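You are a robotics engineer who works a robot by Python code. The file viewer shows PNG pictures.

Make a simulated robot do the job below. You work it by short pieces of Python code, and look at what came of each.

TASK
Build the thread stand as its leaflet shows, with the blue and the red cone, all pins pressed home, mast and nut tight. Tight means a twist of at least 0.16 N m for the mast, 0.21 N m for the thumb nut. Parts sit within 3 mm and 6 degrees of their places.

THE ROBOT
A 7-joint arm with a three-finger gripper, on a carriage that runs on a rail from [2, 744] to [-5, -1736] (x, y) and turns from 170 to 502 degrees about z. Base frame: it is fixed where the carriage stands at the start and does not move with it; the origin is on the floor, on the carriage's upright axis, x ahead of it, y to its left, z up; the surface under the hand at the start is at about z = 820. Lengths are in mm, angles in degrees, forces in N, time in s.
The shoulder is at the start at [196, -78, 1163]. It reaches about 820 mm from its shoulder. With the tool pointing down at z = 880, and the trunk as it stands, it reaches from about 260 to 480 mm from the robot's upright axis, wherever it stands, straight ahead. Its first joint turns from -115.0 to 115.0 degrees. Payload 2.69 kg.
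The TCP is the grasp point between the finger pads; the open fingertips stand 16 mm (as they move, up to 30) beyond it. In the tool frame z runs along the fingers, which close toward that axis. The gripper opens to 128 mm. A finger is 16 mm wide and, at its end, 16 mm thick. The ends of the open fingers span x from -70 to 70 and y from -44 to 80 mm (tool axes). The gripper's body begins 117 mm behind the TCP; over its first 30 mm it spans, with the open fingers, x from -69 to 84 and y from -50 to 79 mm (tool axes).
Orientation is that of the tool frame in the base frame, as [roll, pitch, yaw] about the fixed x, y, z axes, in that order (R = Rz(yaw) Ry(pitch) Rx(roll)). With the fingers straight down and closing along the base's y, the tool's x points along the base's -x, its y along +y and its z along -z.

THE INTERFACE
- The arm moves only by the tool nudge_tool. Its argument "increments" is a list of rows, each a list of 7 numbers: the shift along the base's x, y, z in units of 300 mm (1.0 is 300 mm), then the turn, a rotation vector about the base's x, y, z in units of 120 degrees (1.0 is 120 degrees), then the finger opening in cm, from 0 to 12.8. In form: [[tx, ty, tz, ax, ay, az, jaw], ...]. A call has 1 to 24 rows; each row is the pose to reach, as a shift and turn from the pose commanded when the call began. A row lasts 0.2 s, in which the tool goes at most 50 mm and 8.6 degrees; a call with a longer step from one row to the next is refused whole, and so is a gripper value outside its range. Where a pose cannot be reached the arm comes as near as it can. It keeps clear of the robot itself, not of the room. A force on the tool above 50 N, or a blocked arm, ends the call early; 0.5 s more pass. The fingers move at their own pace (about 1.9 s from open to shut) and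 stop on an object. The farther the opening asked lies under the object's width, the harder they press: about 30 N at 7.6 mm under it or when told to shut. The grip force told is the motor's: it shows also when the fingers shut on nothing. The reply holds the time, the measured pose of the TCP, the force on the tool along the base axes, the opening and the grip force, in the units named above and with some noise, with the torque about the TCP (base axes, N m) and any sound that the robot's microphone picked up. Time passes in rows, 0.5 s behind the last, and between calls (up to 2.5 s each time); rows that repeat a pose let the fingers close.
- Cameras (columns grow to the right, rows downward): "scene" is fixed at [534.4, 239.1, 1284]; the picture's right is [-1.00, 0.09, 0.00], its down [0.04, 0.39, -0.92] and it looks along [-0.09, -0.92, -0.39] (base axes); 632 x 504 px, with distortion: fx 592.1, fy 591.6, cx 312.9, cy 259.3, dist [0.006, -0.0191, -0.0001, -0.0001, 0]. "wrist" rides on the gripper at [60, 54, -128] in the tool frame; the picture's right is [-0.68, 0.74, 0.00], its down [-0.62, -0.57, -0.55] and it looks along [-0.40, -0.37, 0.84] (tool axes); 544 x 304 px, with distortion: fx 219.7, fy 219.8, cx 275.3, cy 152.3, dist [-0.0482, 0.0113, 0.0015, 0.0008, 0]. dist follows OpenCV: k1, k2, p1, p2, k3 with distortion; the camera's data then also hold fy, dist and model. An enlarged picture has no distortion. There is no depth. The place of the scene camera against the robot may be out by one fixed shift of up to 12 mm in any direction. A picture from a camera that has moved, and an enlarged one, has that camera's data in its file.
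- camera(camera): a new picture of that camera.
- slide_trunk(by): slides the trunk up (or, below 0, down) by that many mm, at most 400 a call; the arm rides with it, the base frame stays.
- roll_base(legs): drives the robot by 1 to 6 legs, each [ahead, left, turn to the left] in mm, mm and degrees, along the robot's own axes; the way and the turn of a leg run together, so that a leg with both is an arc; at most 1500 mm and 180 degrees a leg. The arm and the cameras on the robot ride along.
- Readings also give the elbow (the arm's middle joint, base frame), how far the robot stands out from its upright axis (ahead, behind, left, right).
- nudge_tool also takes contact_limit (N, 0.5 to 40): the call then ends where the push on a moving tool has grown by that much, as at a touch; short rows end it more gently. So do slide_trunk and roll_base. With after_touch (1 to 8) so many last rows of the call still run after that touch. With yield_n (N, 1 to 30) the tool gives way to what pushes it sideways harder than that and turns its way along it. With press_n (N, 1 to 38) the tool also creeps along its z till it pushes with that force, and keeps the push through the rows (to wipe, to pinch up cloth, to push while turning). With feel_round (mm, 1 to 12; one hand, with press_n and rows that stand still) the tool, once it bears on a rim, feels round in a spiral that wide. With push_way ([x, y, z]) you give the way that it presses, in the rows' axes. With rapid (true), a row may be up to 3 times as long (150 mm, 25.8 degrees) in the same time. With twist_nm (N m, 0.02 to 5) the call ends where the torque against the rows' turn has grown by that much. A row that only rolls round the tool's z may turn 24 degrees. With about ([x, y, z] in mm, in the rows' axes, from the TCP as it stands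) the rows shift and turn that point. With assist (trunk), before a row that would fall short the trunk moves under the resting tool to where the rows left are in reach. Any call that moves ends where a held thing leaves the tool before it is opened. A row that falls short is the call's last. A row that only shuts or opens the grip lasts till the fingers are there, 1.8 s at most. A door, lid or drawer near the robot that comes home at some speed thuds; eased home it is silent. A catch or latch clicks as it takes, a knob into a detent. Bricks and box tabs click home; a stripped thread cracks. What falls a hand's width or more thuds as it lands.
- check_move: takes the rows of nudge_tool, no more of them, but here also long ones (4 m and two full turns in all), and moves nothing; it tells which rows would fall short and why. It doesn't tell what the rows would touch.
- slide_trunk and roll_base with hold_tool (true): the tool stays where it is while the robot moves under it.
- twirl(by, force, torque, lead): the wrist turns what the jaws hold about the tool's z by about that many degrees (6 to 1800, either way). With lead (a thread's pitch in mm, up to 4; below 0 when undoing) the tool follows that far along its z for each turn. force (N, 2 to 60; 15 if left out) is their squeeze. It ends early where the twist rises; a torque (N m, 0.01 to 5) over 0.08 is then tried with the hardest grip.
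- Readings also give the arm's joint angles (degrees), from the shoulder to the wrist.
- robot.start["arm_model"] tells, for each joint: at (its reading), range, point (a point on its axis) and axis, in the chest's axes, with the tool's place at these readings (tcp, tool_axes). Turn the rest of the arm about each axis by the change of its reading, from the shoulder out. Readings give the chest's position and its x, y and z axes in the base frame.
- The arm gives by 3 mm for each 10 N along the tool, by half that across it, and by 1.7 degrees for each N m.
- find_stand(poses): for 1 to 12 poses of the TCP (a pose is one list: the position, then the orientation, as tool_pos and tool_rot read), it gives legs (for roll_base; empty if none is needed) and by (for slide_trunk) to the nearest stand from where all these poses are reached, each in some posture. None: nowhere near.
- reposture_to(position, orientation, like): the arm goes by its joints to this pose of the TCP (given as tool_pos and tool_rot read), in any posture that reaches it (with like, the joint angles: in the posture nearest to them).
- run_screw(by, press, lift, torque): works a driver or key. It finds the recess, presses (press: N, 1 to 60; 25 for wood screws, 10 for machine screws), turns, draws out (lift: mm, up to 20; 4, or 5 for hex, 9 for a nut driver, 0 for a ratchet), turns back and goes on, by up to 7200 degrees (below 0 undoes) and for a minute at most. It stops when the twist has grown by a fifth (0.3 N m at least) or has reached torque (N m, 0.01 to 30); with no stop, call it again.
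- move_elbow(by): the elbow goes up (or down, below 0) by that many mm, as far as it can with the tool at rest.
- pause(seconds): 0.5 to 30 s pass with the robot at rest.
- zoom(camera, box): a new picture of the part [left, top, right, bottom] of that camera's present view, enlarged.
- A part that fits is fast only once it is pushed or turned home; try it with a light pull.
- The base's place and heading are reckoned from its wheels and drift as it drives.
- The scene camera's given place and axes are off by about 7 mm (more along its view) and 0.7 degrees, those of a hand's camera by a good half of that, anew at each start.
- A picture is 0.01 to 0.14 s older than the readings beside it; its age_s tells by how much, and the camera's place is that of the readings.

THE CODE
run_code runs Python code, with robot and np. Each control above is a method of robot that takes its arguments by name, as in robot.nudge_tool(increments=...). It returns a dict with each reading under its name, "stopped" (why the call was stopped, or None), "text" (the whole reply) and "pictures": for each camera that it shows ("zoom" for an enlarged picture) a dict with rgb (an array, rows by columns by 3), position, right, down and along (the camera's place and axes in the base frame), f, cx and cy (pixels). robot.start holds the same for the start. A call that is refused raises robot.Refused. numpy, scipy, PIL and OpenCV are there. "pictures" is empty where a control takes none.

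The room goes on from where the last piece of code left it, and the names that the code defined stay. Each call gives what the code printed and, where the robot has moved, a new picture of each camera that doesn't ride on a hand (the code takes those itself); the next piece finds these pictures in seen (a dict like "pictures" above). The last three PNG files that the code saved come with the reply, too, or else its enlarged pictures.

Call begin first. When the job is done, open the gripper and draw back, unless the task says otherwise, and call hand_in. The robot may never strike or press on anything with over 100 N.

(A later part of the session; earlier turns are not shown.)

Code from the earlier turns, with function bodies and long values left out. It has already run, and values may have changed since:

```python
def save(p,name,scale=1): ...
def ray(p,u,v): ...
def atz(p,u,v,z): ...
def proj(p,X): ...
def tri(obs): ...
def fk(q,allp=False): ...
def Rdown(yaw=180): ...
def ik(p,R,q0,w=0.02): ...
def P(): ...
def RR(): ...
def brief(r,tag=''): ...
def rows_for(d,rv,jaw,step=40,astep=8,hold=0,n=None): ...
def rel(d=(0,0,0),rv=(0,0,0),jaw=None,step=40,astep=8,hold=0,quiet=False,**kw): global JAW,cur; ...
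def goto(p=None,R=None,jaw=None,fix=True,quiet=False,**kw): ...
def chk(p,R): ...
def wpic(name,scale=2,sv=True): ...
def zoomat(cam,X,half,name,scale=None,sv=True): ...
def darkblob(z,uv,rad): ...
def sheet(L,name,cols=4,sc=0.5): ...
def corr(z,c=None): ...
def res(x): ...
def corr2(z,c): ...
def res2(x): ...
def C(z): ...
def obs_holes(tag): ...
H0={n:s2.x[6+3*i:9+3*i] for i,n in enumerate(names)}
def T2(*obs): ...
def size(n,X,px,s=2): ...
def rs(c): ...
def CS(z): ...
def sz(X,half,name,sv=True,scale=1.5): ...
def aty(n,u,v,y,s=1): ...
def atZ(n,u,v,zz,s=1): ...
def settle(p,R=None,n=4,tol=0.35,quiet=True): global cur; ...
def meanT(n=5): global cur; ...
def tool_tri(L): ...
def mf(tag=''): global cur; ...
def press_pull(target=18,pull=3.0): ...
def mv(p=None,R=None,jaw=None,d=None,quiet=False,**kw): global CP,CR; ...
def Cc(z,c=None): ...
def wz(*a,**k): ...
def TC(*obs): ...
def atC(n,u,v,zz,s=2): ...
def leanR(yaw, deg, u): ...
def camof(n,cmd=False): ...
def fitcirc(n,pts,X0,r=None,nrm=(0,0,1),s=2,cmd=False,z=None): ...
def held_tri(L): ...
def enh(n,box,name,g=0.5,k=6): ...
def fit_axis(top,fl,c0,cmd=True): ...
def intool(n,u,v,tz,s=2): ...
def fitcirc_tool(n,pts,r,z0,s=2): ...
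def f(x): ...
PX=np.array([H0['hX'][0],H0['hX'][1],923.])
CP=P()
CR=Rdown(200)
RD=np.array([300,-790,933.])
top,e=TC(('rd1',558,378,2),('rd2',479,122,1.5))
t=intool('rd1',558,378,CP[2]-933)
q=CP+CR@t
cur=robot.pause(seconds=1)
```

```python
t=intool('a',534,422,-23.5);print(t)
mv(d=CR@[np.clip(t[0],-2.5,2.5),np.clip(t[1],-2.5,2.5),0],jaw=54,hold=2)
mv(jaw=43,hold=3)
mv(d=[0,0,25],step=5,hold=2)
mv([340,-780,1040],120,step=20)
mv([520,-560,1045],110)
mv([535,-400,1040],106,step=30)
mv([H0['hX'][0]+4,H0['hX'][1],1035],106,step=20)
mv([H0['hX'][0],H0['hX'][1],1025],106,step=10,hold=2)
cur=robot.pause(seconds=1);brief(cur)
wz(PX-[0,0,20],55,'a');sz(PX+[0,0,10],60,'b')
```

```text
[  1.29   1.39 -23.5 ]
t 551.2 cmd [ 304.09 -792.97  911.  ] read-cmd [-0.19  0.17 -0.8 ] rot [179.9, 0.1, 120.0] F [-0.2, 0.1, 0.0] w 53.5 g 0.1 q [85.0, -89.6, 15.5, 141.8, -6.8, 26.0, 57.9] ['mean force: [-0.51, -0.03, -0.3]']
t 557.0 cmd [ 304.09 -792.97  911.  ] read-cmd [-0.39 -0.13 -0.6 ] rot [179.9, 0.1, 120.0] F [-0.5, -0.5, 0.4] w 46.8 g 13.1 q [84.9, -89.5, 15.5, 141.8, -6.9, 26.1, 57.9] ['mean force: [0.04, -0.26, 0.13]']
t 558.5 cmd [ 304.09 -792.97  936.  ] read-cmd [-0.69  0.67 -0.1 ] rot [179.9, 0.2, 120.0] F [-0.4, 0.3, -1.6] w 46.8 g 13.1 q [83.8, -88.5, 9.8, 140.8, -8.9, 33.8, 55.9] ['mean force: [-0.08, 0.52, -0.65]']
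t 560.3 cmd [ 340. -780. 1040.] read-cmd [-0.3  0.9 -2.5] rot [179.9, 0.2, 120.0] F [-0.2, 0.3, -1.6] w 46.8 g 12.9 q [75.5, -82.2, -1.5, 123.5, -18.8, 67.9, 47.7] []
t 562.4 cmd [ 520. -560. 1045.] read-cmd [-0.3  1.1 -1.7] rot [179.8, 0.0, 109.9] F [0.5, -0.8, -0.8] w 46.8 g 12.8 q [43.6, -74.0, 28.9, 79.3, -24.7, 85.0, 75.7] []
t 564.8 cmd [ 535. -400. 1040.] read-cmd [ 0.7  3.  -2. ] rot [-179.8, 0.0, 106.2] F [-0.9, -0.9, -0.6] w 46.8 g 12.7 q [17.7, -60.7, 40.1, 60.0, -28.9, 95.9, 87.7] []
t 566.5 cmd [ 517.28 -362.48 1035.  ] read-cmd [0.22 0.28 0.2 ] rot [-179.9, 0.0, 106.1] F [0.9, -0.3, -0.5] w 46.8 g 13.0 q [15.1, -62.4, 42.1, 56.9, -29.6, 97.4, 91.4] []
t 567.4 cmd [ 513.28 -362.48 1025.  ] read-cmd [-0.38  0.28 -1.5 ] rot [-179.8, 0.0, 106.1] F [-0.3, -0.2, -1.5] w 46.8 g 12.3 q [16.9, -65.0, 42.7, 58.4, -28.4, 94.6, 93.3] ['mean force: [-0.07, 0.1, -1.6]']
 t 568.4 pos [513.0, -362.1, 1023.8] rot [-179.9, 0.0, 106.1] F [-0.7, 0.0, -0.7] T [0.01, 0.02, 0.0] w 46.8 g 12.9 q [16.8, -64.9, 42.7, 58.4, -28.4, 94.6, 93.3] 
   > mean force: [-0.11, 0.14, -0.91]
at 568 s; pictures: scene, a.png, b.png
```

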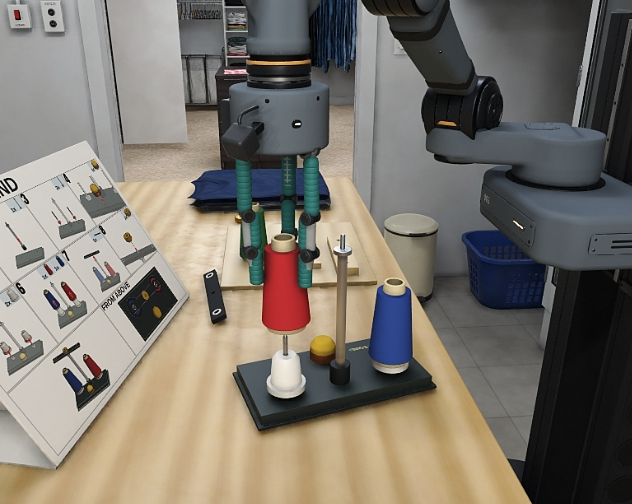

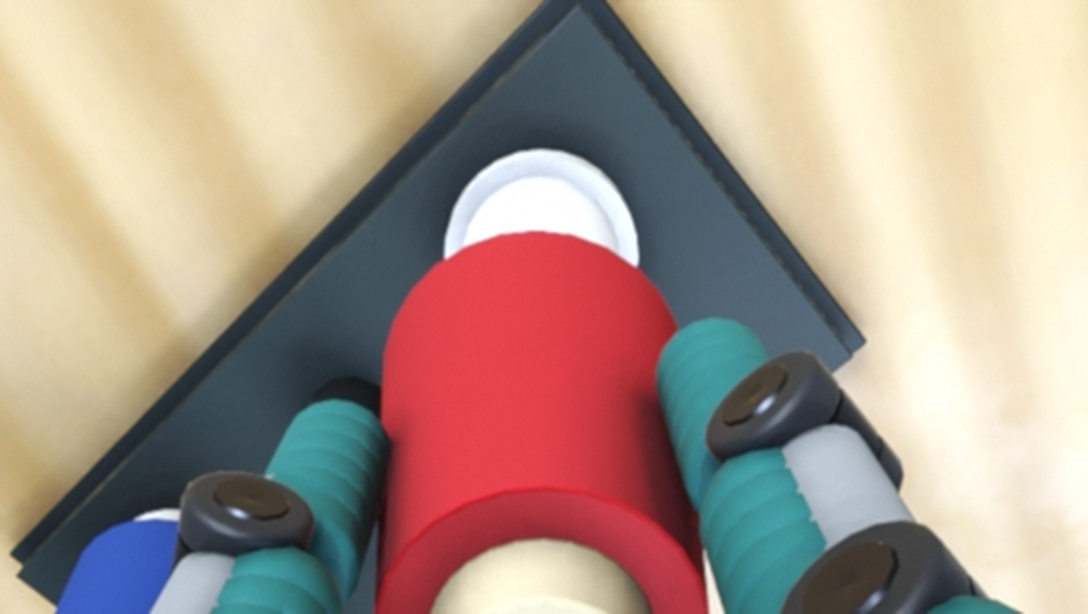

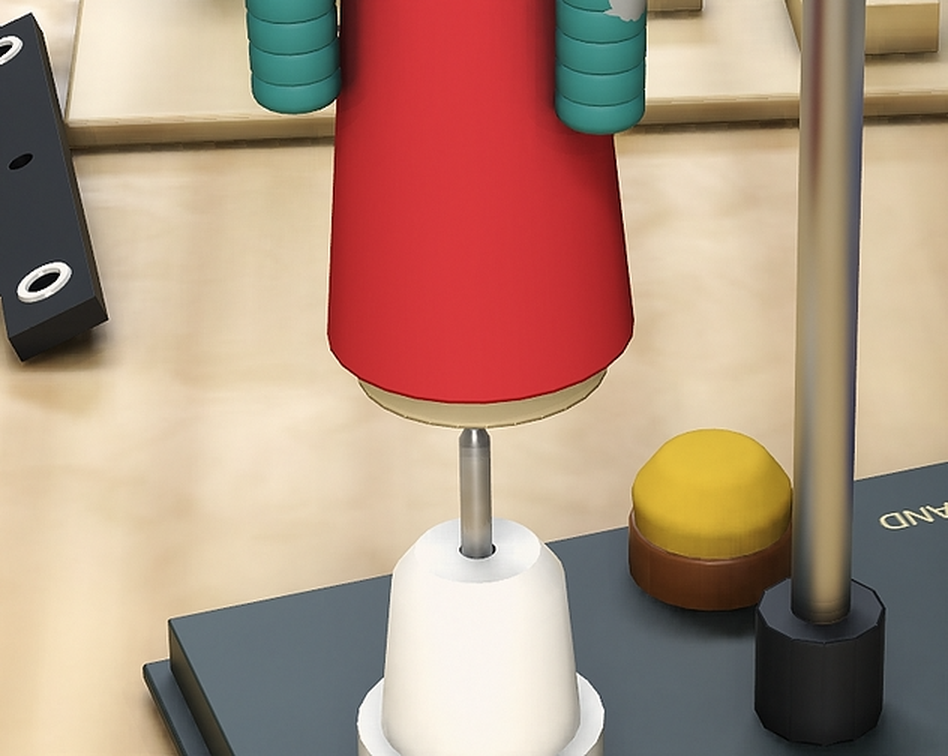

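```python
mv(d=[1.4,0,0],quiet=True)
mv(d=[0,0,-45],step=4,contact_limit=4);ok=not cur['stopped'];mf()
if ok:
    mv(d=[0,0,-42],step=2,contact_limit=4);mf()
sz(PX+[0,0,-30],55,'b')
```

```text
t 571.8 cmd [ 514.68 -362.48  980.  ] read-cmd [-0.28  0.08 -0.9 ] rot [-179.8, 0.0, 106.1] F [1.2, -0.5, -2.0] w 46.8 g 12.6 q [20.8, -69.4, 47.0, 61.0, -24.8, 85.7, 97.3] []
 pos [514.6, -362.6, 979.2] meanF [-0.03, 0.0, -1.13] T [-0.02, -0.02, 0.02] w 46.8 []
 t 577.1 pos [513.6, -363.3, 946.5] rot [-179.8, 0.0, 106.1] F [0.6, -0.7, 1.3] T [-0.01, -0.02, -0.03] w 46.4 g 11.7 q [23.1, -71.8, 50.3, 62.4, -22.6, 79.7, 99.7] STOP:stopped in row 19: the force on the tool changed by as much as was asked; the commanded pose now lies on the row's line, as far along as the tool got
   > joints allow a turn about the tool's z of: [70.0, -270.0]
   > stopped in row 19: the force on the tool changed by as much as was asked; the commanded pose now lies on the row's line, as far along as the tool got
 pos [513.0, -362.4, 945.2] meanF [-0.32, -0.46, 0.06] T [0.04, -0.03, 0.0] w 46.4 []
at 578 s; pictures: scene, b.png
```

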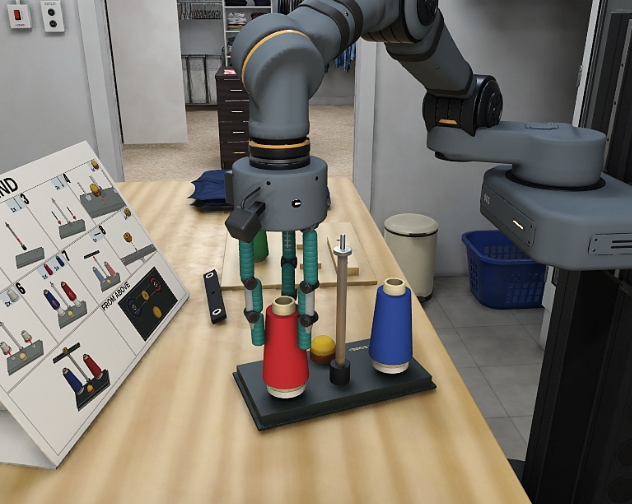

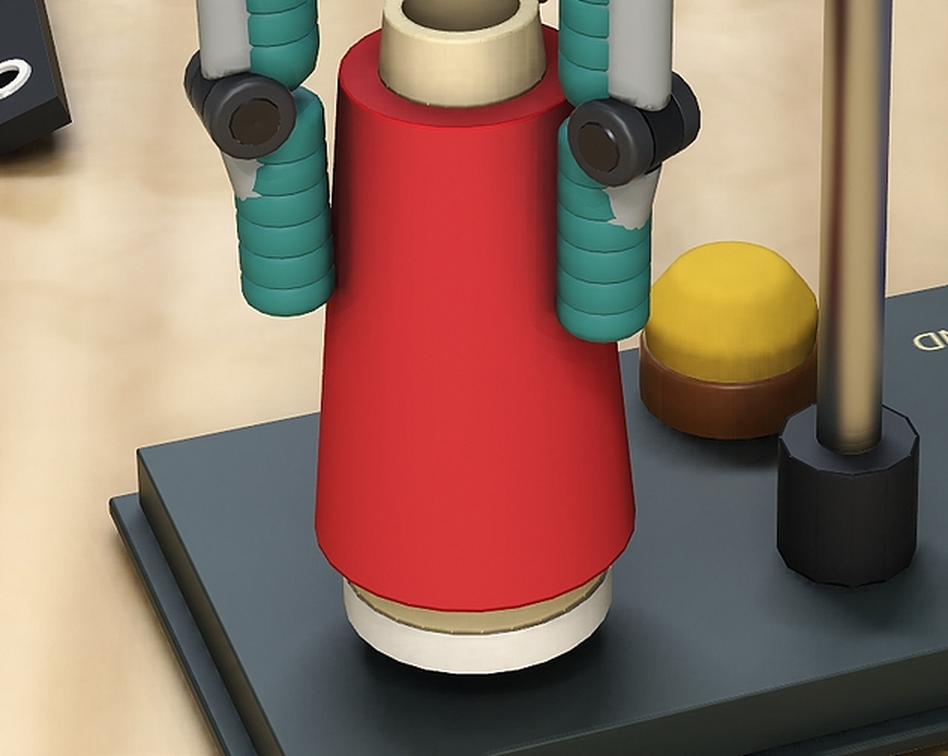

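```python
mv(d=[0,0,-2.5],step=1,quiet=True);mf('press')
mv(d=[0,0,2.5],quiet=True)
mv(jaw=62,hold=2,quiet=True)
mv(d=[0,0,70],step=12)
mv(d=[15,-10,15],step=20)
mv([560,-520,1030],130,jaw=100)
GA=np.array([622,-668,833.])
mv([600,-660,960],170);cur=robot.pause(seconds=1)
wz(GA,75,'ga1')
mv([600,-660,960],260);cur=robot.pause(seconds=1)
wz(GA,75,'ga2')
sz(GA,34,'ga3')
```

```text
press pos [512.7, -362.5, 945.1] meanF [-0.32, -0.76, 6.45] T [-0.07, 0.0, -0.01] w 46.4 []
t 583.0 cmd [ 513.6 -363.3 1016.5] read-cmd [ 1.4  0.9 -0.2] rot [-179.9, 0.0, 106.1] F [-0.2, 0.4, -1.3] w 62.5 g 0.0 q [16.6, -64.6, 42.8, 60.1, -27.4, 92.2, 94.1] []
t 583.9 cmd [ 528.6 -373.3 1031.5] read-cmd [ 1.   1.5 -0.3] rot [-179.9, 0.0, 106.1] F [0.6, 0.4, -0.6] w 62.5 g 0.0 q [14.6, -59.9, 42.1, 58.0, -28.9, 95.9, 90.0] []
t 585.1 cmd [ 560. -520. 1030.] read-cmd [ 1.3 -0.3  0.7] rot [-179.8, -0.1, 130.2] F [-0.1, 0.0, -0.3] w 100.4 g 0.0 q [31.0, -61.3, 34.9, 71.4, -25.6, 87.9, 54.0] []
t 586.8 cmd [ 600. -660.  960.] read-cmd [ 1.5 -0.2 -0.2] rot [179.6, -0.4, 170.2] F [0.6, 0.3, -0.4] w 100.4 g 0.1 q [44.2, -57.6, 42.6, 74.4, -20.3, 74.3, 2.1] []
t 590.5 cmd [ 600. -660.  960.] read-cmd [ 1.1  0.7 -0.3] rot [179.9, 0.1, -99.7] F [0.6, -0.3, 0.8] w 100.4 g 0.1 q [44.7, -58.5, 43.0, 74.4, -20.5, 73.8, -87.1] []
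at 591 s; pictures: scene, ga1.png, ga2.png, ga3.png
```

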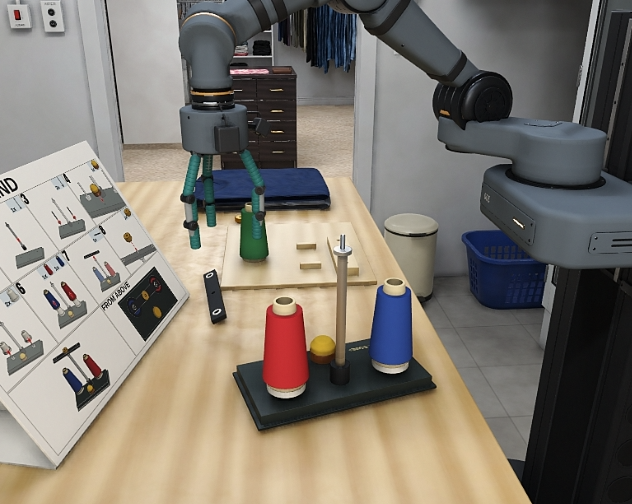

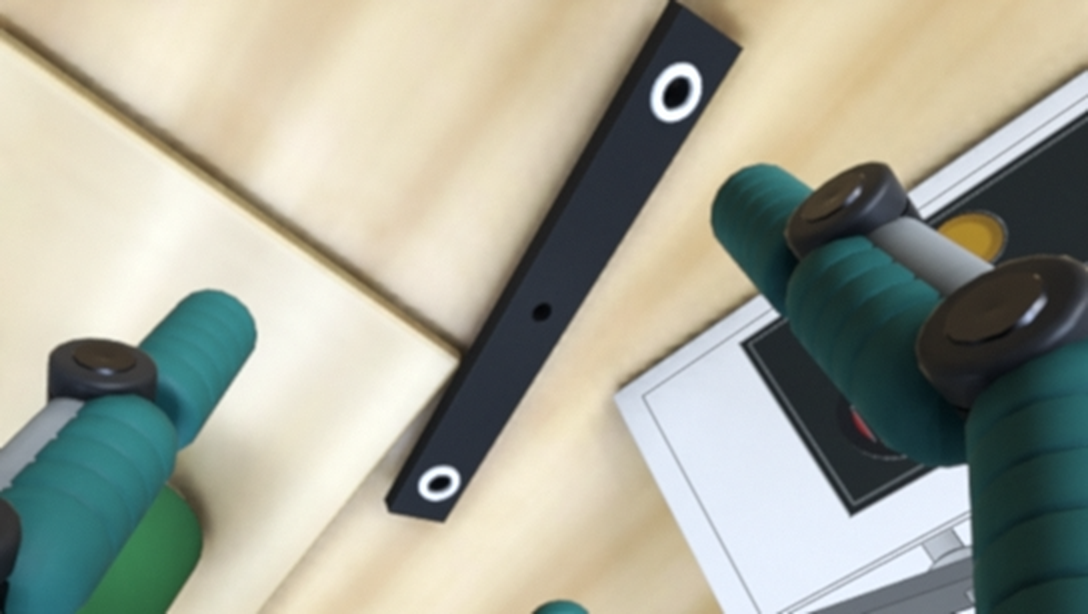

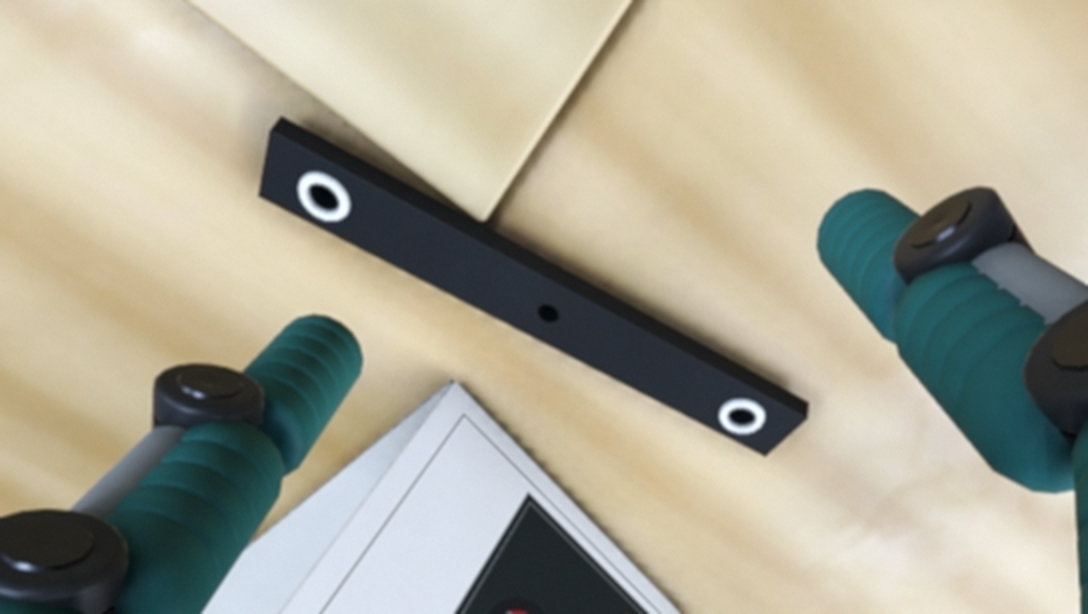

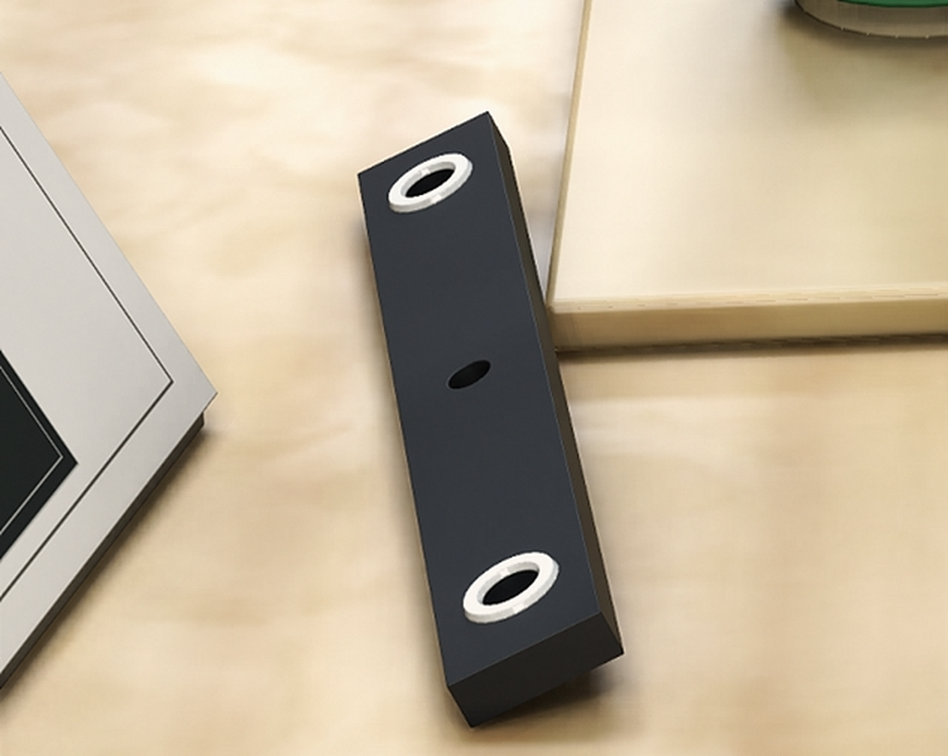

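```python
G={}
for k,(a,b,c) in dict(fp=((444,521),(259,195),(358,175)),fm=((388,510),(271,132),(488,111)),np_=((742,48),(766,456),(447,686)),nm=((687,7),(807,416),(599,613)),
   hole=((541,312),(548,313),(469,374)),e1=((676,92),(742,416),(510,585)),e2=((439,483),(324,196),(430,181)),leaf=((614,397),(456,380),(217,394)),leaf2=((742,344),(529,494),(78,462)),tray=((461,357),(483,221),(553,305))).items():
    X,e=TC(('ga1',*a,2),('ga2',*b,2),('ga3',*c,1.5));G[k]=X;print(k,X,e)
L=(G['np_']+G['nm']-G['fp']-G['fm'])/2;Wd=(G['fp']+G['np_']-G['fm']-G['nm'])/2
print('len',np.linalg.norm(L),'wid',np.linalg.norm(Wd),'eyes',np.linalg.norm(G['e1']-G['e2']))
GL=L/np.linalg.norm(L);GW=Wd-GL*(Wd@GL);GW/=np.linalg.norm(GW);GN=np.cross(GW,GL);print(GL,GW,GN,np.degrees(np.arccos(GN[2])))
print('thick',size('ga3',G['np_'],np.hypot(472-447,727-686),1.5)/np.cos(np.radians(27)))
```

```text
fp [ 645.62 -755.95  828.27] [1.58 0.4  1.93]
fm [ 623.88 -758.47  838.06] [1.86 0.28 1.65]
np_ [ 619.47 -578.41  828.04] [1.05 0.94 1.99]
nm [ 598.22 -581.63  836.85] [0.53 1.37 1.43]
hole [ 621.74 -668.78  833.22] [1.21 0.56 1.77]
e1 [ 611.45 -597.48  833.68] [1.05 0.8  1.82]
e2 [ 632.4  -739.98  834.  ] [1.2  0.57 1.76]
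leaf [ 661.77 -679.    826.5 ] [0.64 1.11 1.75]
leaf2 [ 677.65 -637.42  836.52] [0.74 0.81 1.55]
tray [ 611.21 -698.83  829.89] [1.56 0.85 1.28]
len 179.081223774023 wid 23.592618572813294 eyes 144.03749653917635
[-0.14  0.99 -0.  ] [ 0.91  0.13 -0.39] [0.39 0.06 0.92] 23.221424789845106
thick 7.663913374231232
at 591 s; pictures: none, as the robot has not moved
```

```python
GC=G['hole']-GN*4
Wh=np.array([GL[1],-GL[0],0]);Wh/=np.linalg.norm(Wh)
yawG=np.degrees(np.arctan2(Wh[0],-Wh[1]));print(yawG,GC)
ax=GC+GL*30-Wh*6.9
mv([ax[0],ax[1],900],yawG+120,jaw=60)
mv([ax[0],ax[1],865],step=8,contact_limit=4)
cur=robot.pause(seconds=1);brief(cur)
wz(GC+GL*30,60,'a');sz(GC+GL*30,34,'b')
```

```text
98.3185283607921 [ 620.19 -669.02  829.55]
t 593.1 cmd [ 609.02 -640.34  900.  ] read-cmd [-0.12  1.34  1.2 ] rot [180.0, -0.3, -141.8] F [0.5, 0.0, -0.1] w 60.2 g 0.1 q [43.3, -59.2, 50.7, 74.0, -17.9, 65.2, -40.1] []
t 594.9 cmd [ 609.02 -640.34  865.  ] read-cmd [ 1.08  1.64 -1.1 ] rot [180.0, -0.4, -141.4] F [0.5, -0.3, 0.9] w 60.2 g 0.0 q [45.9, -62.2, 56.4, 72.0, -16.5, 60.7, -38.6] []
 t 595.9 pos [610.2, -638.7, 864.0] rot [179.9, -0.3, -141.6] F [-0.2, 0.4, -0.4] T [0.01, -0.02, 0.02] w 60.2 g 0.1 q [45.9, -62.2, 56.4, 72.0, -16.5, 60.7, -38.6] 
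   > mean force: [0.28, -0.13, -0.2]
at 596 s; pictures: scene, a.png, b.png
```

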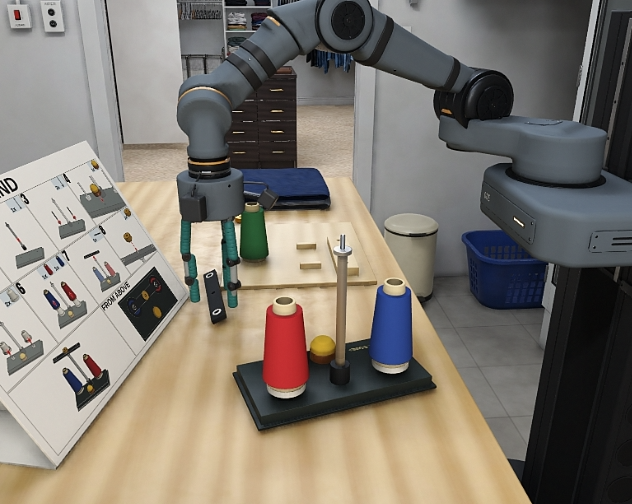

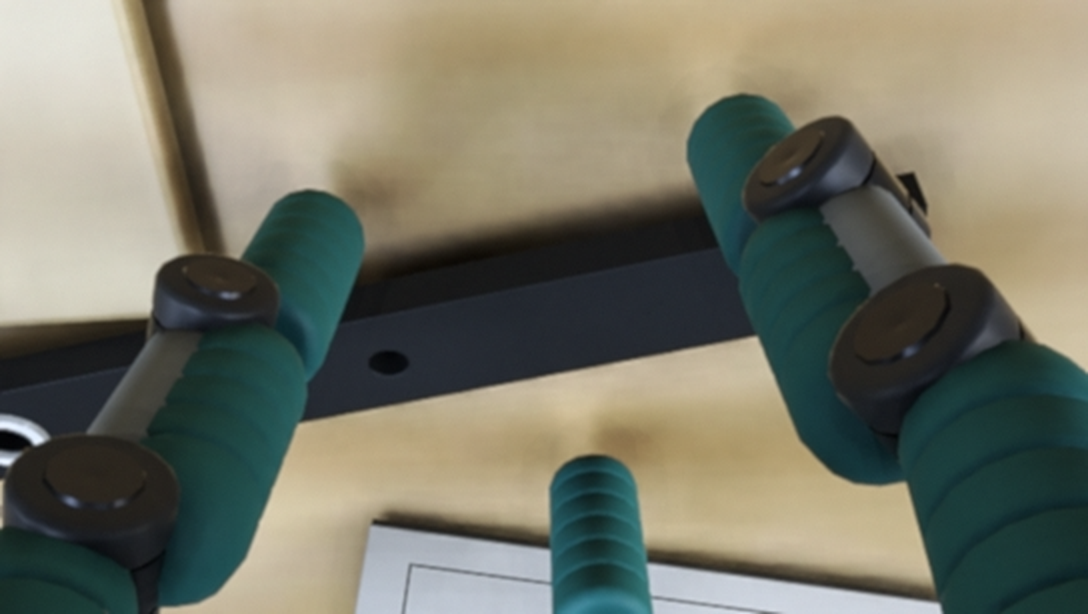

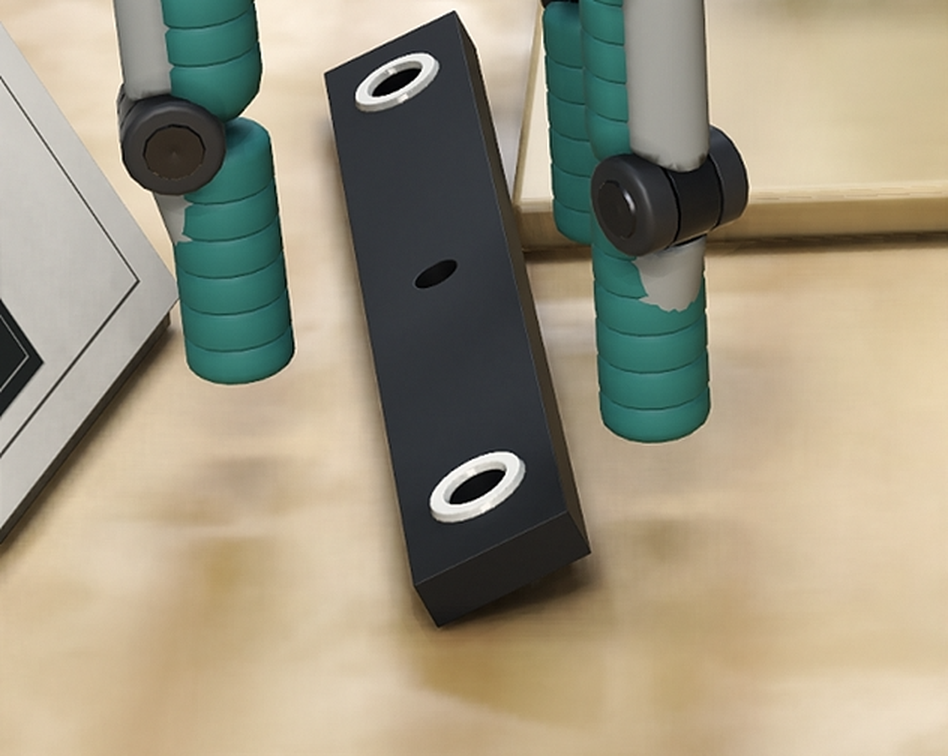

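```python
mv(d=[0,0,-11],step=1.5,contact_limit=3)
if cur['stopped']: mv(d=[0,0,1.5])
mv(jaw=44,hold=2)
mv(jaw=33,hold=3)
mv(d=[0,0,15],step=3,hold=2)
sz(GC+GL*30+[0,0,10],34,'b')
```

```text
t 597.8 cmd [ 609.02 -640.34  854.  ] read-cmd [ 1.08  0.54 -0.6 ] rot [179.9, -0.3, -141.6] F [0.6, -1.1, 0.1] w 60.2 g 0.1 q [46.1, -62.3, 57.8, 72.1, -15.9, 59.0, -38.0] []
t 599.0 cmd [ 609.02 -640.34  854.  ] read-cmd [ 1.08  0.64 -0.7 ] rot [179.9, -0.3, -141.6] F [0.8, -0.5, 0.7] w 44.7 g 0.1 q [46.1, -62.3, 57.8, 72.1, -15.9, 59.0, -38.0] ['mean force: [-0.24, 0.05, 0.17]']
t 600.4 cmd [ 609.02 -640.34  854.  ] read-cmd [ 1.18  0.64 -0.7 ] rot [179.9, -0.3, -141.6] F [-0.4, 0.2, 1.1] w 37.2 g 16.2 q [46.1, -62.3, 57.8, 72.1, -15.9, 59.0, -38.0] ['mean force: [-0.33, 0.03, -0.05]']
t 601.9 cmd [ 609.02 -640.34  869.  ] read-cmd [ 1.18  1.84 -2.  ] rot [179.9, -0.3, -141.6] F [0.1, 0.3, -0.3] w 36.6 g 17.0 q [45.8, -62.1, 55.6, 72.6, -16.5, 61.0, -38.7] ['mean force: [0.03, -0.18, -0.42]']
at 602 s; pictures: scene, b.png
```

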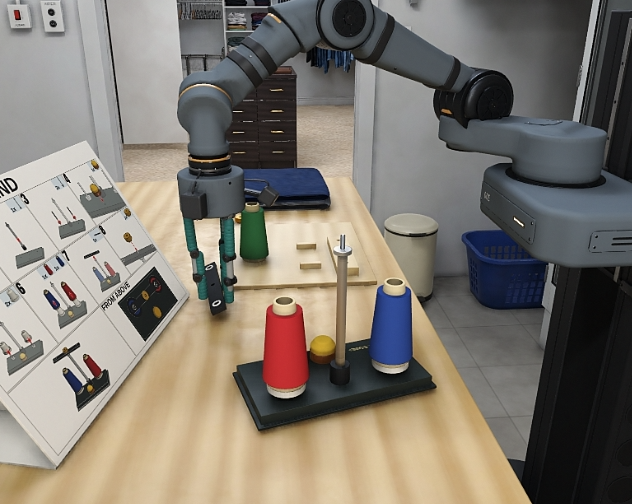

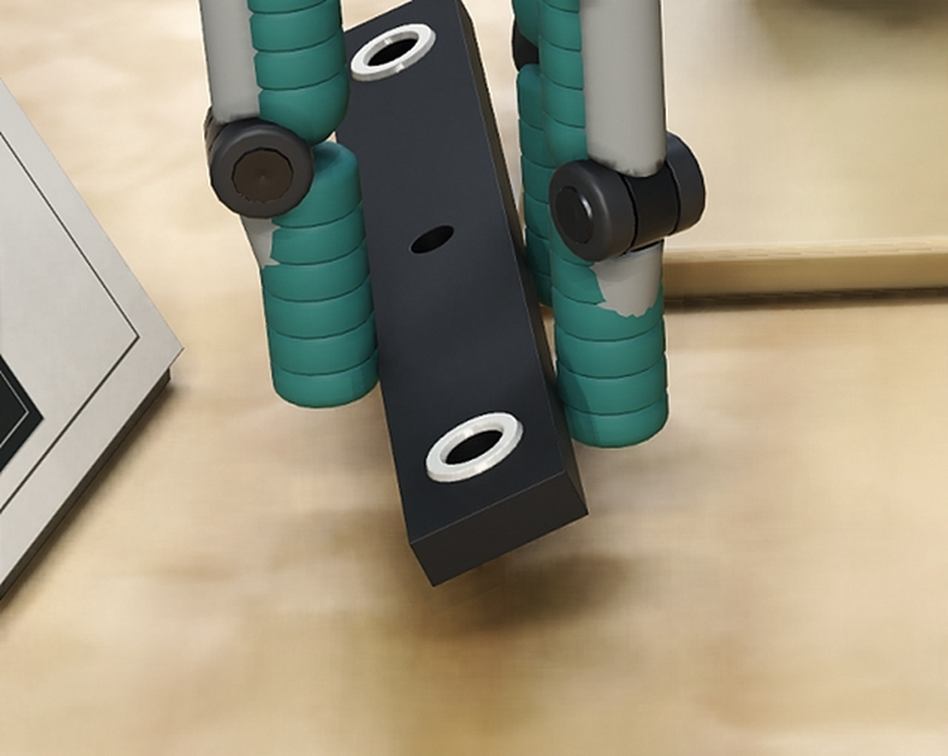

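```python
mv(d=[0,0,12],step=6)
mv([530,-600,881],step=15)
mv([525,-585,881],135.7,astep=5)
mv([525,-585,860],step=4)
mv(d=[0,0,-10],step=1,contact_limit=2.5)
mf()
mv(jaw=42,hold=2)
mv(jaw=58,hold=2)
mv(d=[0,0,60],step=12)
GB=np.array([497,-600,829.])
mv([497,-593,925],135.7,jaw=80);cur=robot.pause(seconds=1)
wz(GB,85,'gb1');sz(GB,50,'gb2')
```

```text
t 602.7 cmd [ 609.02 -640.34  881.  ] read-cmd [1.08 1.94 0.2 ] rot [179.9, -0.3, -141.6] F [0.0, 0.3, -0.6] w 36.6 g 16.6 q [45.3, -61.5, 54.0, 72.8, -17.0, 62.7, -39.3] []
t 604.4 cmd [ 530. -600.  881.] read-cmd [ 1.7  2.5 -0.5] rot [179.9, -0.3, -141.6] F [-0.2, -0.1, 0.2] w 36.6 g 16.4 q [52.8, -78.6, 46.8, 88.7, -13.9, 52.2, -26.5] []
t 608.3 cmd [ 525. -585.  881.] read-cmd [ 1.3  0.7 -1.6] rot [-180.0, -0.2, 135.6] F [-0.1, -0.4, -0.1] w 36.6 g 16.1 q [54.1, -81.7, 46.2, 87.4, -14.2, 54.3, 57.3] []
t 609.9 cmd [ 525. -585.  860.] read-cmd [ 1.5  0.2 -1. ] rot [180.0, -0.2, 135.7] F [0.3, -0.2, -0.5] w 36.6 g 15.9 q [54.4, -82.1, 48.8, 87.4, -13.2, 51.0, 58.2] []
 t 612.2 pos [527.3, -584.9, 852.9] rot [-179.9, -0.2, 135.7] F [0.3, 1.0, 0.6] T [-0.02, -0.03, 0.0] w 36.6 g 15.9 q [54.3, -82.0, 49.8, 87.3, -12.9, 50.0, 58.4] STOP:stopped in row 9: the force on the tool changed by as much as was asked; the commanded pose now lies on the row's line, as far along as the tool got
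   > joints allow a turn about the tool's z of: [110.0, -230.0]
   > stopped in row 9: the force on the tool changed by as much as was asked; the commanded pose now lies on the row's line, as far along as the tool got
 pos [527.3, -584.9, 852.9] meanF [-0.36, 0.02, 0.44] T [-0.03, 0.06, -0.04] w 36.6 []
t 614.2 cmd [ 527.3 -584.9  852.9] read-cmd [0. 0. 0.] rot [-179.9, -0.2, 135.7] F [-0.6, -0.5, 0.3] w 42.0 g 0.1 q [54.3, -82.0, 49.8, 87.4, -12.9, 50.0, 58.4] ['mean force: [0.23, -0.06, -0.07]']
t 615.4 cmd [ 527.3 -584.9  852.9] read-cmd [0. 0. 0.] rot [-179.9, -0.2, 135.7] F [-0.3, 0.4, 0.5] w 57.9 g 0.0 q [54.3, -82.0, 49.8, 87.4, -12.9, 50.0, 58.4] ['mean force: [0.2, 0.1, 0.08]']
t 616.9 cmd [ 527.3 -584.9  912.9] read-cmd [-1.2  0.4  0.6] rot [180.0, -0.2, 135.8] F [-0.5, -0.5, 0.6] w 57.9 g 0.0 q [52.0, -79.6, 41.4, 87.8, -15.8, 59.4, 55.6] []
t 617.9 cmd [ 497. -593.  925.] read-cmd [-2.9  1.3  0.7] rot [180.0, -0.2, 135.7] F [0.1, -0.3, -0.1] w 80.0 g 0.0 q [55.8, -84.7, 36.4, 94.4, -15.2, 57.5, 57.5] []
at 619 s; pictures: scene, gb1.png, gb2.png
```

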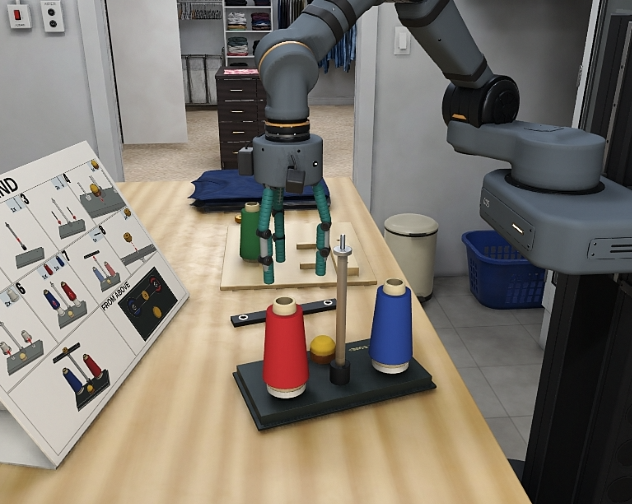

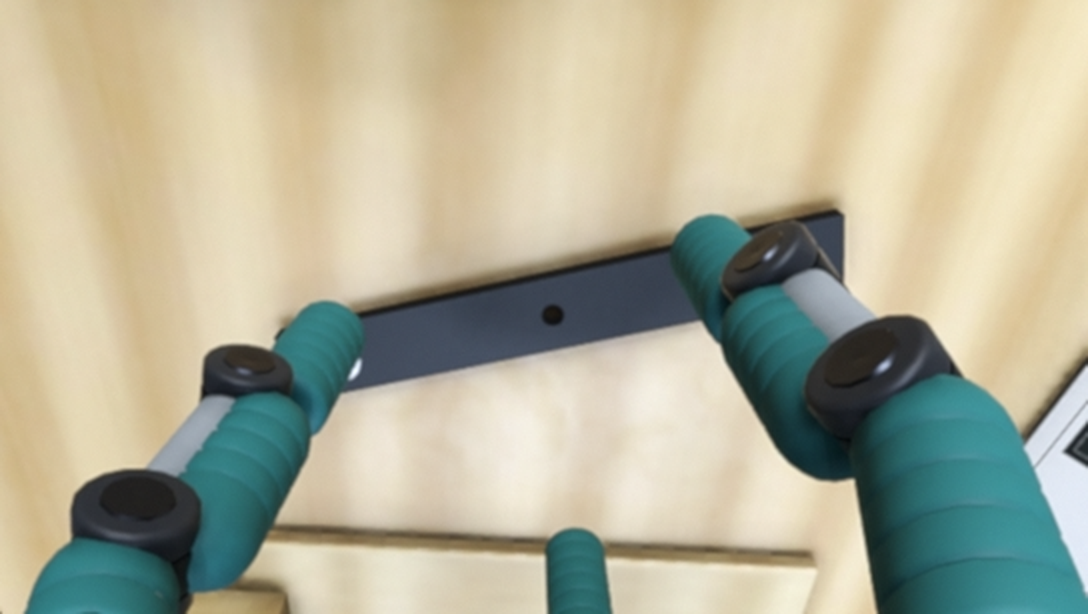

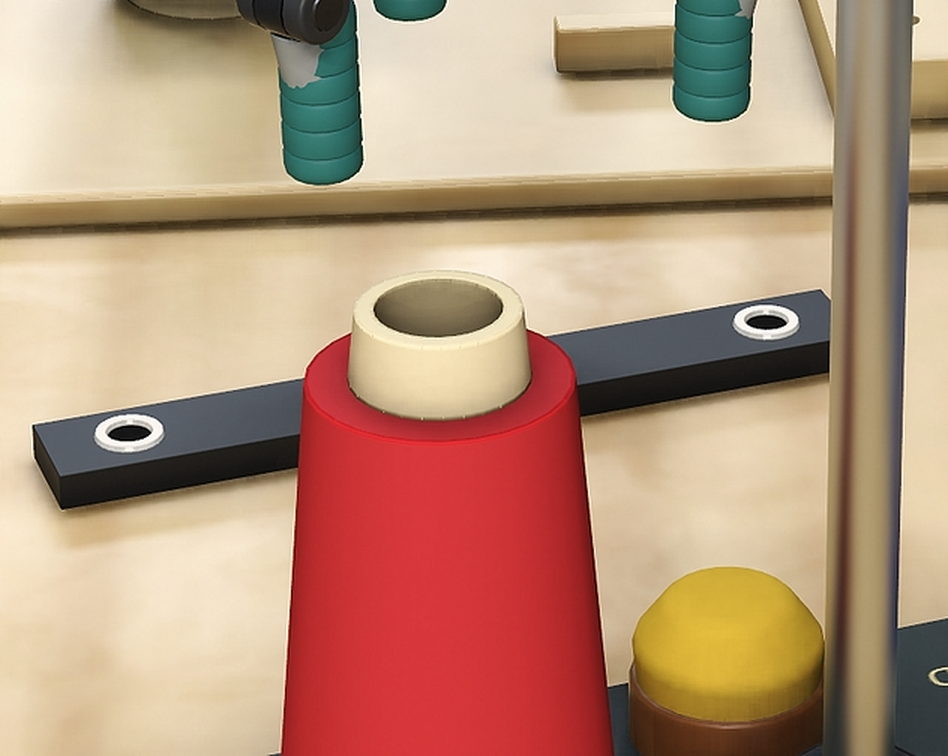

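```python
zt=829.5
h=atC('gb1',552.5,315,zt);a=atC('gb1',350,391,zt);b=atC('gb1',697,320,zt);dv=(b-a)/np.linalg.norm(b-a)
print(h,np.degrees(np.arctan2(dv[1],dv[0])),'half width',np.cross(dv,h-a)[2])
e1=atZ('gb2',129,432,zt+1,1.5);e2=atZ('gb2',766,321,zt+1,1.5);print(e1,e2,(e1+e2)/2,np.degrees(np.arctan2(*(e1-e2)[[1,0]])),np.linalg.norm(e1-e2))
ang=np.degrees(np.arctan2(dv[1],dv[0]))
Wv=np.array([dv[1],-dv[0],0])
ax=h-Wv*6.5
mv([ax[0],ax[1],875],ang+120,jaw=56,step=15)
mv(d=[0,0,-28],step=1.5,contact_limit=3)
mf()
```

```text
[ 503.11 -601.09  829.5 ] 15.502108757838924 half width 11.45040815141558
[ 570.95 -581.32  830.5 ] [ 431.15 -618.7   830.5 ] [ 501.05 -600.01  830.5 ] 14.968387119472235 144.71284788912752
t 620.3 cmd [ 501.37 -594.82  875.  ] read-cmd [-1.07 -0.58  0.7 ] rot [180.0, -0.2, 135.8] F [-0.4, -0.8, -0.3] w 56.0 g 0.0 q [56.8, -85.1, 43.5, 94.8, -12.5, 48.7, 59.5] []
 t 624.7 pos [499.4, -594.4, 850.9] rot [-179.9, -0.1, 135.8] F [-0.3, -0.1, 0.6] T [-0.02, 0.03, -0.01] w 56.0 g 0.0 q [57.1, -85.5, 47.0, 94.9, -11.4, 44.5, 60.8] STOP:stopped in row 19: the force on the tool changed by as much as was asked; the commanded pose now lies on the row's line, as far along as the tool got
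   > joints allow a turn about the tool's z of: [110.0, -230.0]
   > stopped in row 19: the force on the tool changed by as much as was asked; the commanded pose now lies on the row's line, as far along as the tool got
 pos [500.7, -592.9, 849.7] meanF [0.13, 0.02, 0.0] T [-0.01, 0.0, 0.0] w 56.0 []
at 626 s; pictures: scene
```

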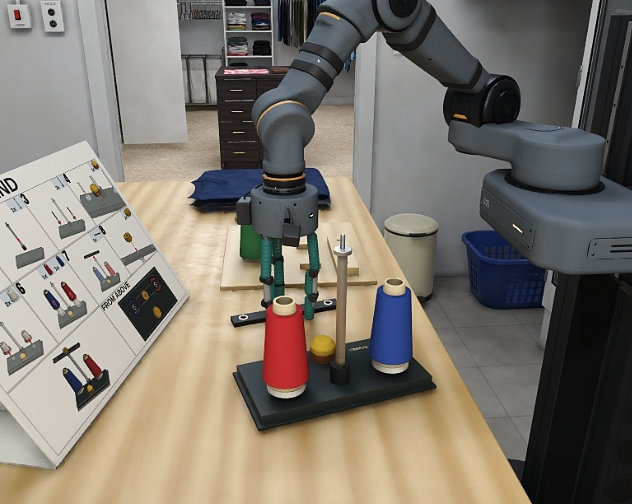

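```python
CP=np.array([500.5,-594.3,850.3])
mv(d=[0,0,1.0],jaw=42,hold=2)
mv(jaw=28,hold=3)
mv(d=[0,0,25],step=4,hold=2)
wz(CP-[0,0,25],45,'a')
mv([500,-590,1090],step=25)
cur=robot.pause(seconds=1);brief(cur)
sz(CP-[0,0,25],70,'b')
```

```text
t 626.3 cmd [ 500.5 -594.3  851.3] read-cmd [-0.6  1.5 -0.4] rot [-179.9, -0.1, 135.4] F [-0.5, -0.4, -0.4] w 41.8 g 0.1 q [57.0, -85.3, 46.9, 94.7, -11.5, 44.7, 61.0] ['mean force: [0.14, 0.55, 0.22]']
t 627.7 cmd [ 500.5 -594.3  851.3] read-cmd [-0.6  1.5 -0.5] rot [-179.9, -0.1, 135.4] F [0.5, 0.9, -0.4] w 35.7 g 29.1 q [57.0, -85.3, 46.9, 94.7, -11.5, 44.7, 61.0] ['mean force: [0.23, -0.15, 0.04]']
t 629.6 cmd [ 500.5 -594.3  876.3] read-cmd [0.3 0.6 0.1] rot [-179.9, -0.1, 135.4] F [-0.4, 0.0, -0.1] w 35.7 g 29.1 q [56.2, -84.5, 43.1, 95.2, -12.6, 48.7, 59.8] ['mean force: [0.29, -0.36, -0.32]']
t 631.9 cmd [ 500. -590. 1090.] read-cmd [-1.2  1.9 -1.9] rot [-179.9, -0.2, 135.4] F [-0.6, -0.7, 0.6] w 35.7 g 29.2 q [40.9, -68.5, 19.5, 82.0, -28.1, 94.1, 43.7] []
 t 632.9 pos [498.6, -588.3, 1088.2] rot [-179.9, -0.1, 135.4] F [-0.4, 0.3, -1.3] T [-0.02, 0.02, 0.02] w 35.7 g 29.3 q [41.0, -68.5, 19.4, 82.1, -28.1, 94.0, 43.7] 
   > mean force: [-0.26, -0.05, -0.24]
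at 633 s; pictures: scene, a.png, b.png
```

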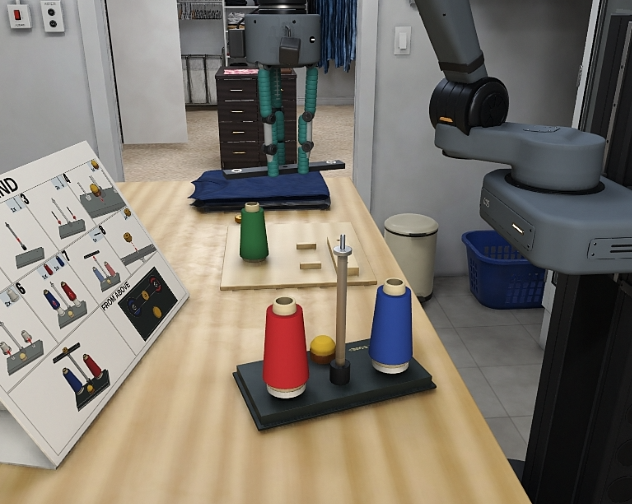

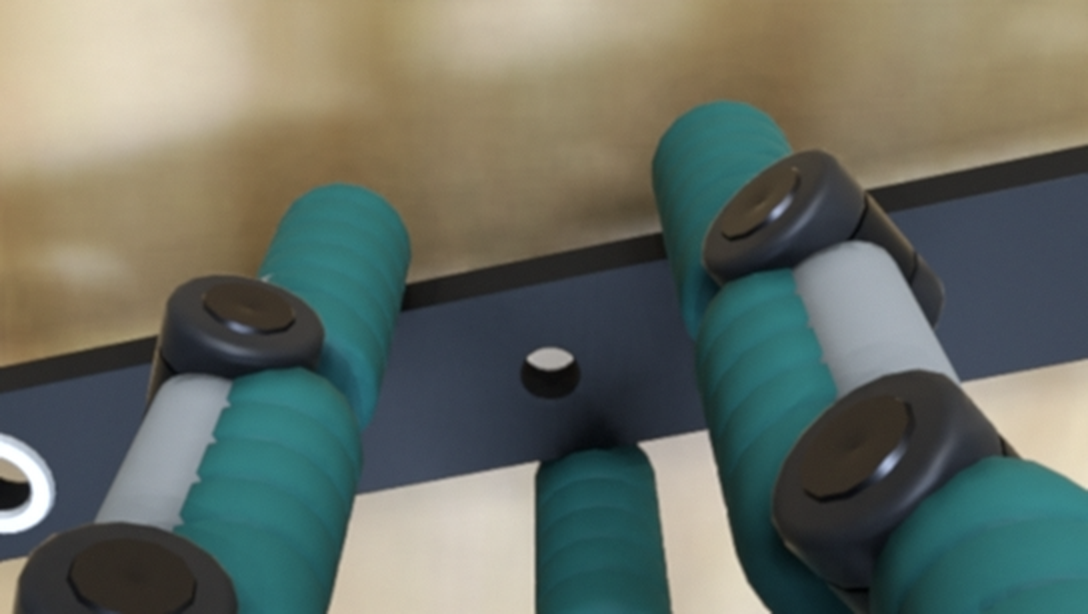

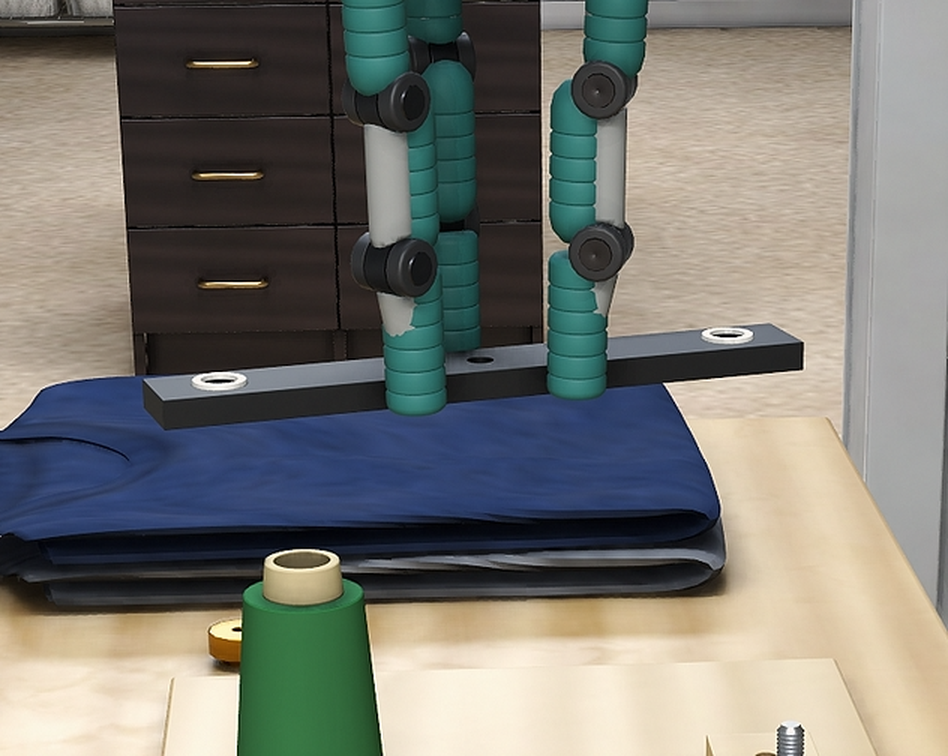

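```python
HT=intool('a',550,372,22.5);print('hole in tool',HT, fitcirc_tool('a',[(520,372),(550,346),(580,372),(550,399)],3.3,22))
a=intool('a',357,493,22.5);b=intool('a',1085,359,22.5);dv=b-a;BANG=np.degrees(np.arctan2(dv[1],dv[0]));print('bar angle in tool',BANG)
TARG=np.degrees(np.arctan2(*(H0['hX']-H0['hN'])[[1,0]]));print('target',TARG)
yawB=TARG+BANG;print(yawB)
MTOP=np.array([443.6,-382.0,1043.])
RB=Rdown(yawB);off=RB@HT
mv([450,-470,1095],RB,step=25)
mv([MTOP[0]-off[0],MTOP[1]-off[1]-22,1082],RB,step=12,hold=2)
cur=robot.pause(seconds=1);brief(cur)
wz(MTOP+[0,-10,0],36,'a');sz(MTOP+[0,-10,5],42,'b')
```

```text
hole in tool [-5.26 -4.8  22.5 ] (array([0.57, 0.51, 7.95]), np.float64(0.00736548472035958))
bar angle in tool 120.23637712310249
target 15.719037268528181
135.95541439163065
t 634.7 cmd [ 450. -470. 1095.] read-cmd [-0.1  2.1 -0.7] rot [179.8, 0.0, 135.9] F [0.2, 0.0, 0.6] w 35.7 g 28.8 q [30.6, -76.8, 20.3, 79.1, -29.2, 96.4, 60.8] []
t 636.7 cmd [ 443.15 -396.89 1082.  ] read-cmd [-0.85  0.89 -1.4 ] rot [179.8, 0.0, 135.9] F [0.4, -0.1, 0.0] w 35.7 g 29.0 q [21.3, -74.3, 26.2, 72.5, -29.6, 97.3, 67.3] ['mean force: [-0.08, 0.45, -0.06]']
 t 637.7 pos [442.1, -395.9, 1080.5] rot [179.8, 0.0, 136.0] F [-0.1, 0.1, -0.1] T [0.01, -0.01, 0.0] w 35.7 g 29.1 q [21.3, -74.3, 26.2, 72.5, -29.6, 97.3, 67.2] 
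   > mean force: [-0.04, -0.09, -0.43]
at 638 s; pictures: scene, a.png, b.png
```

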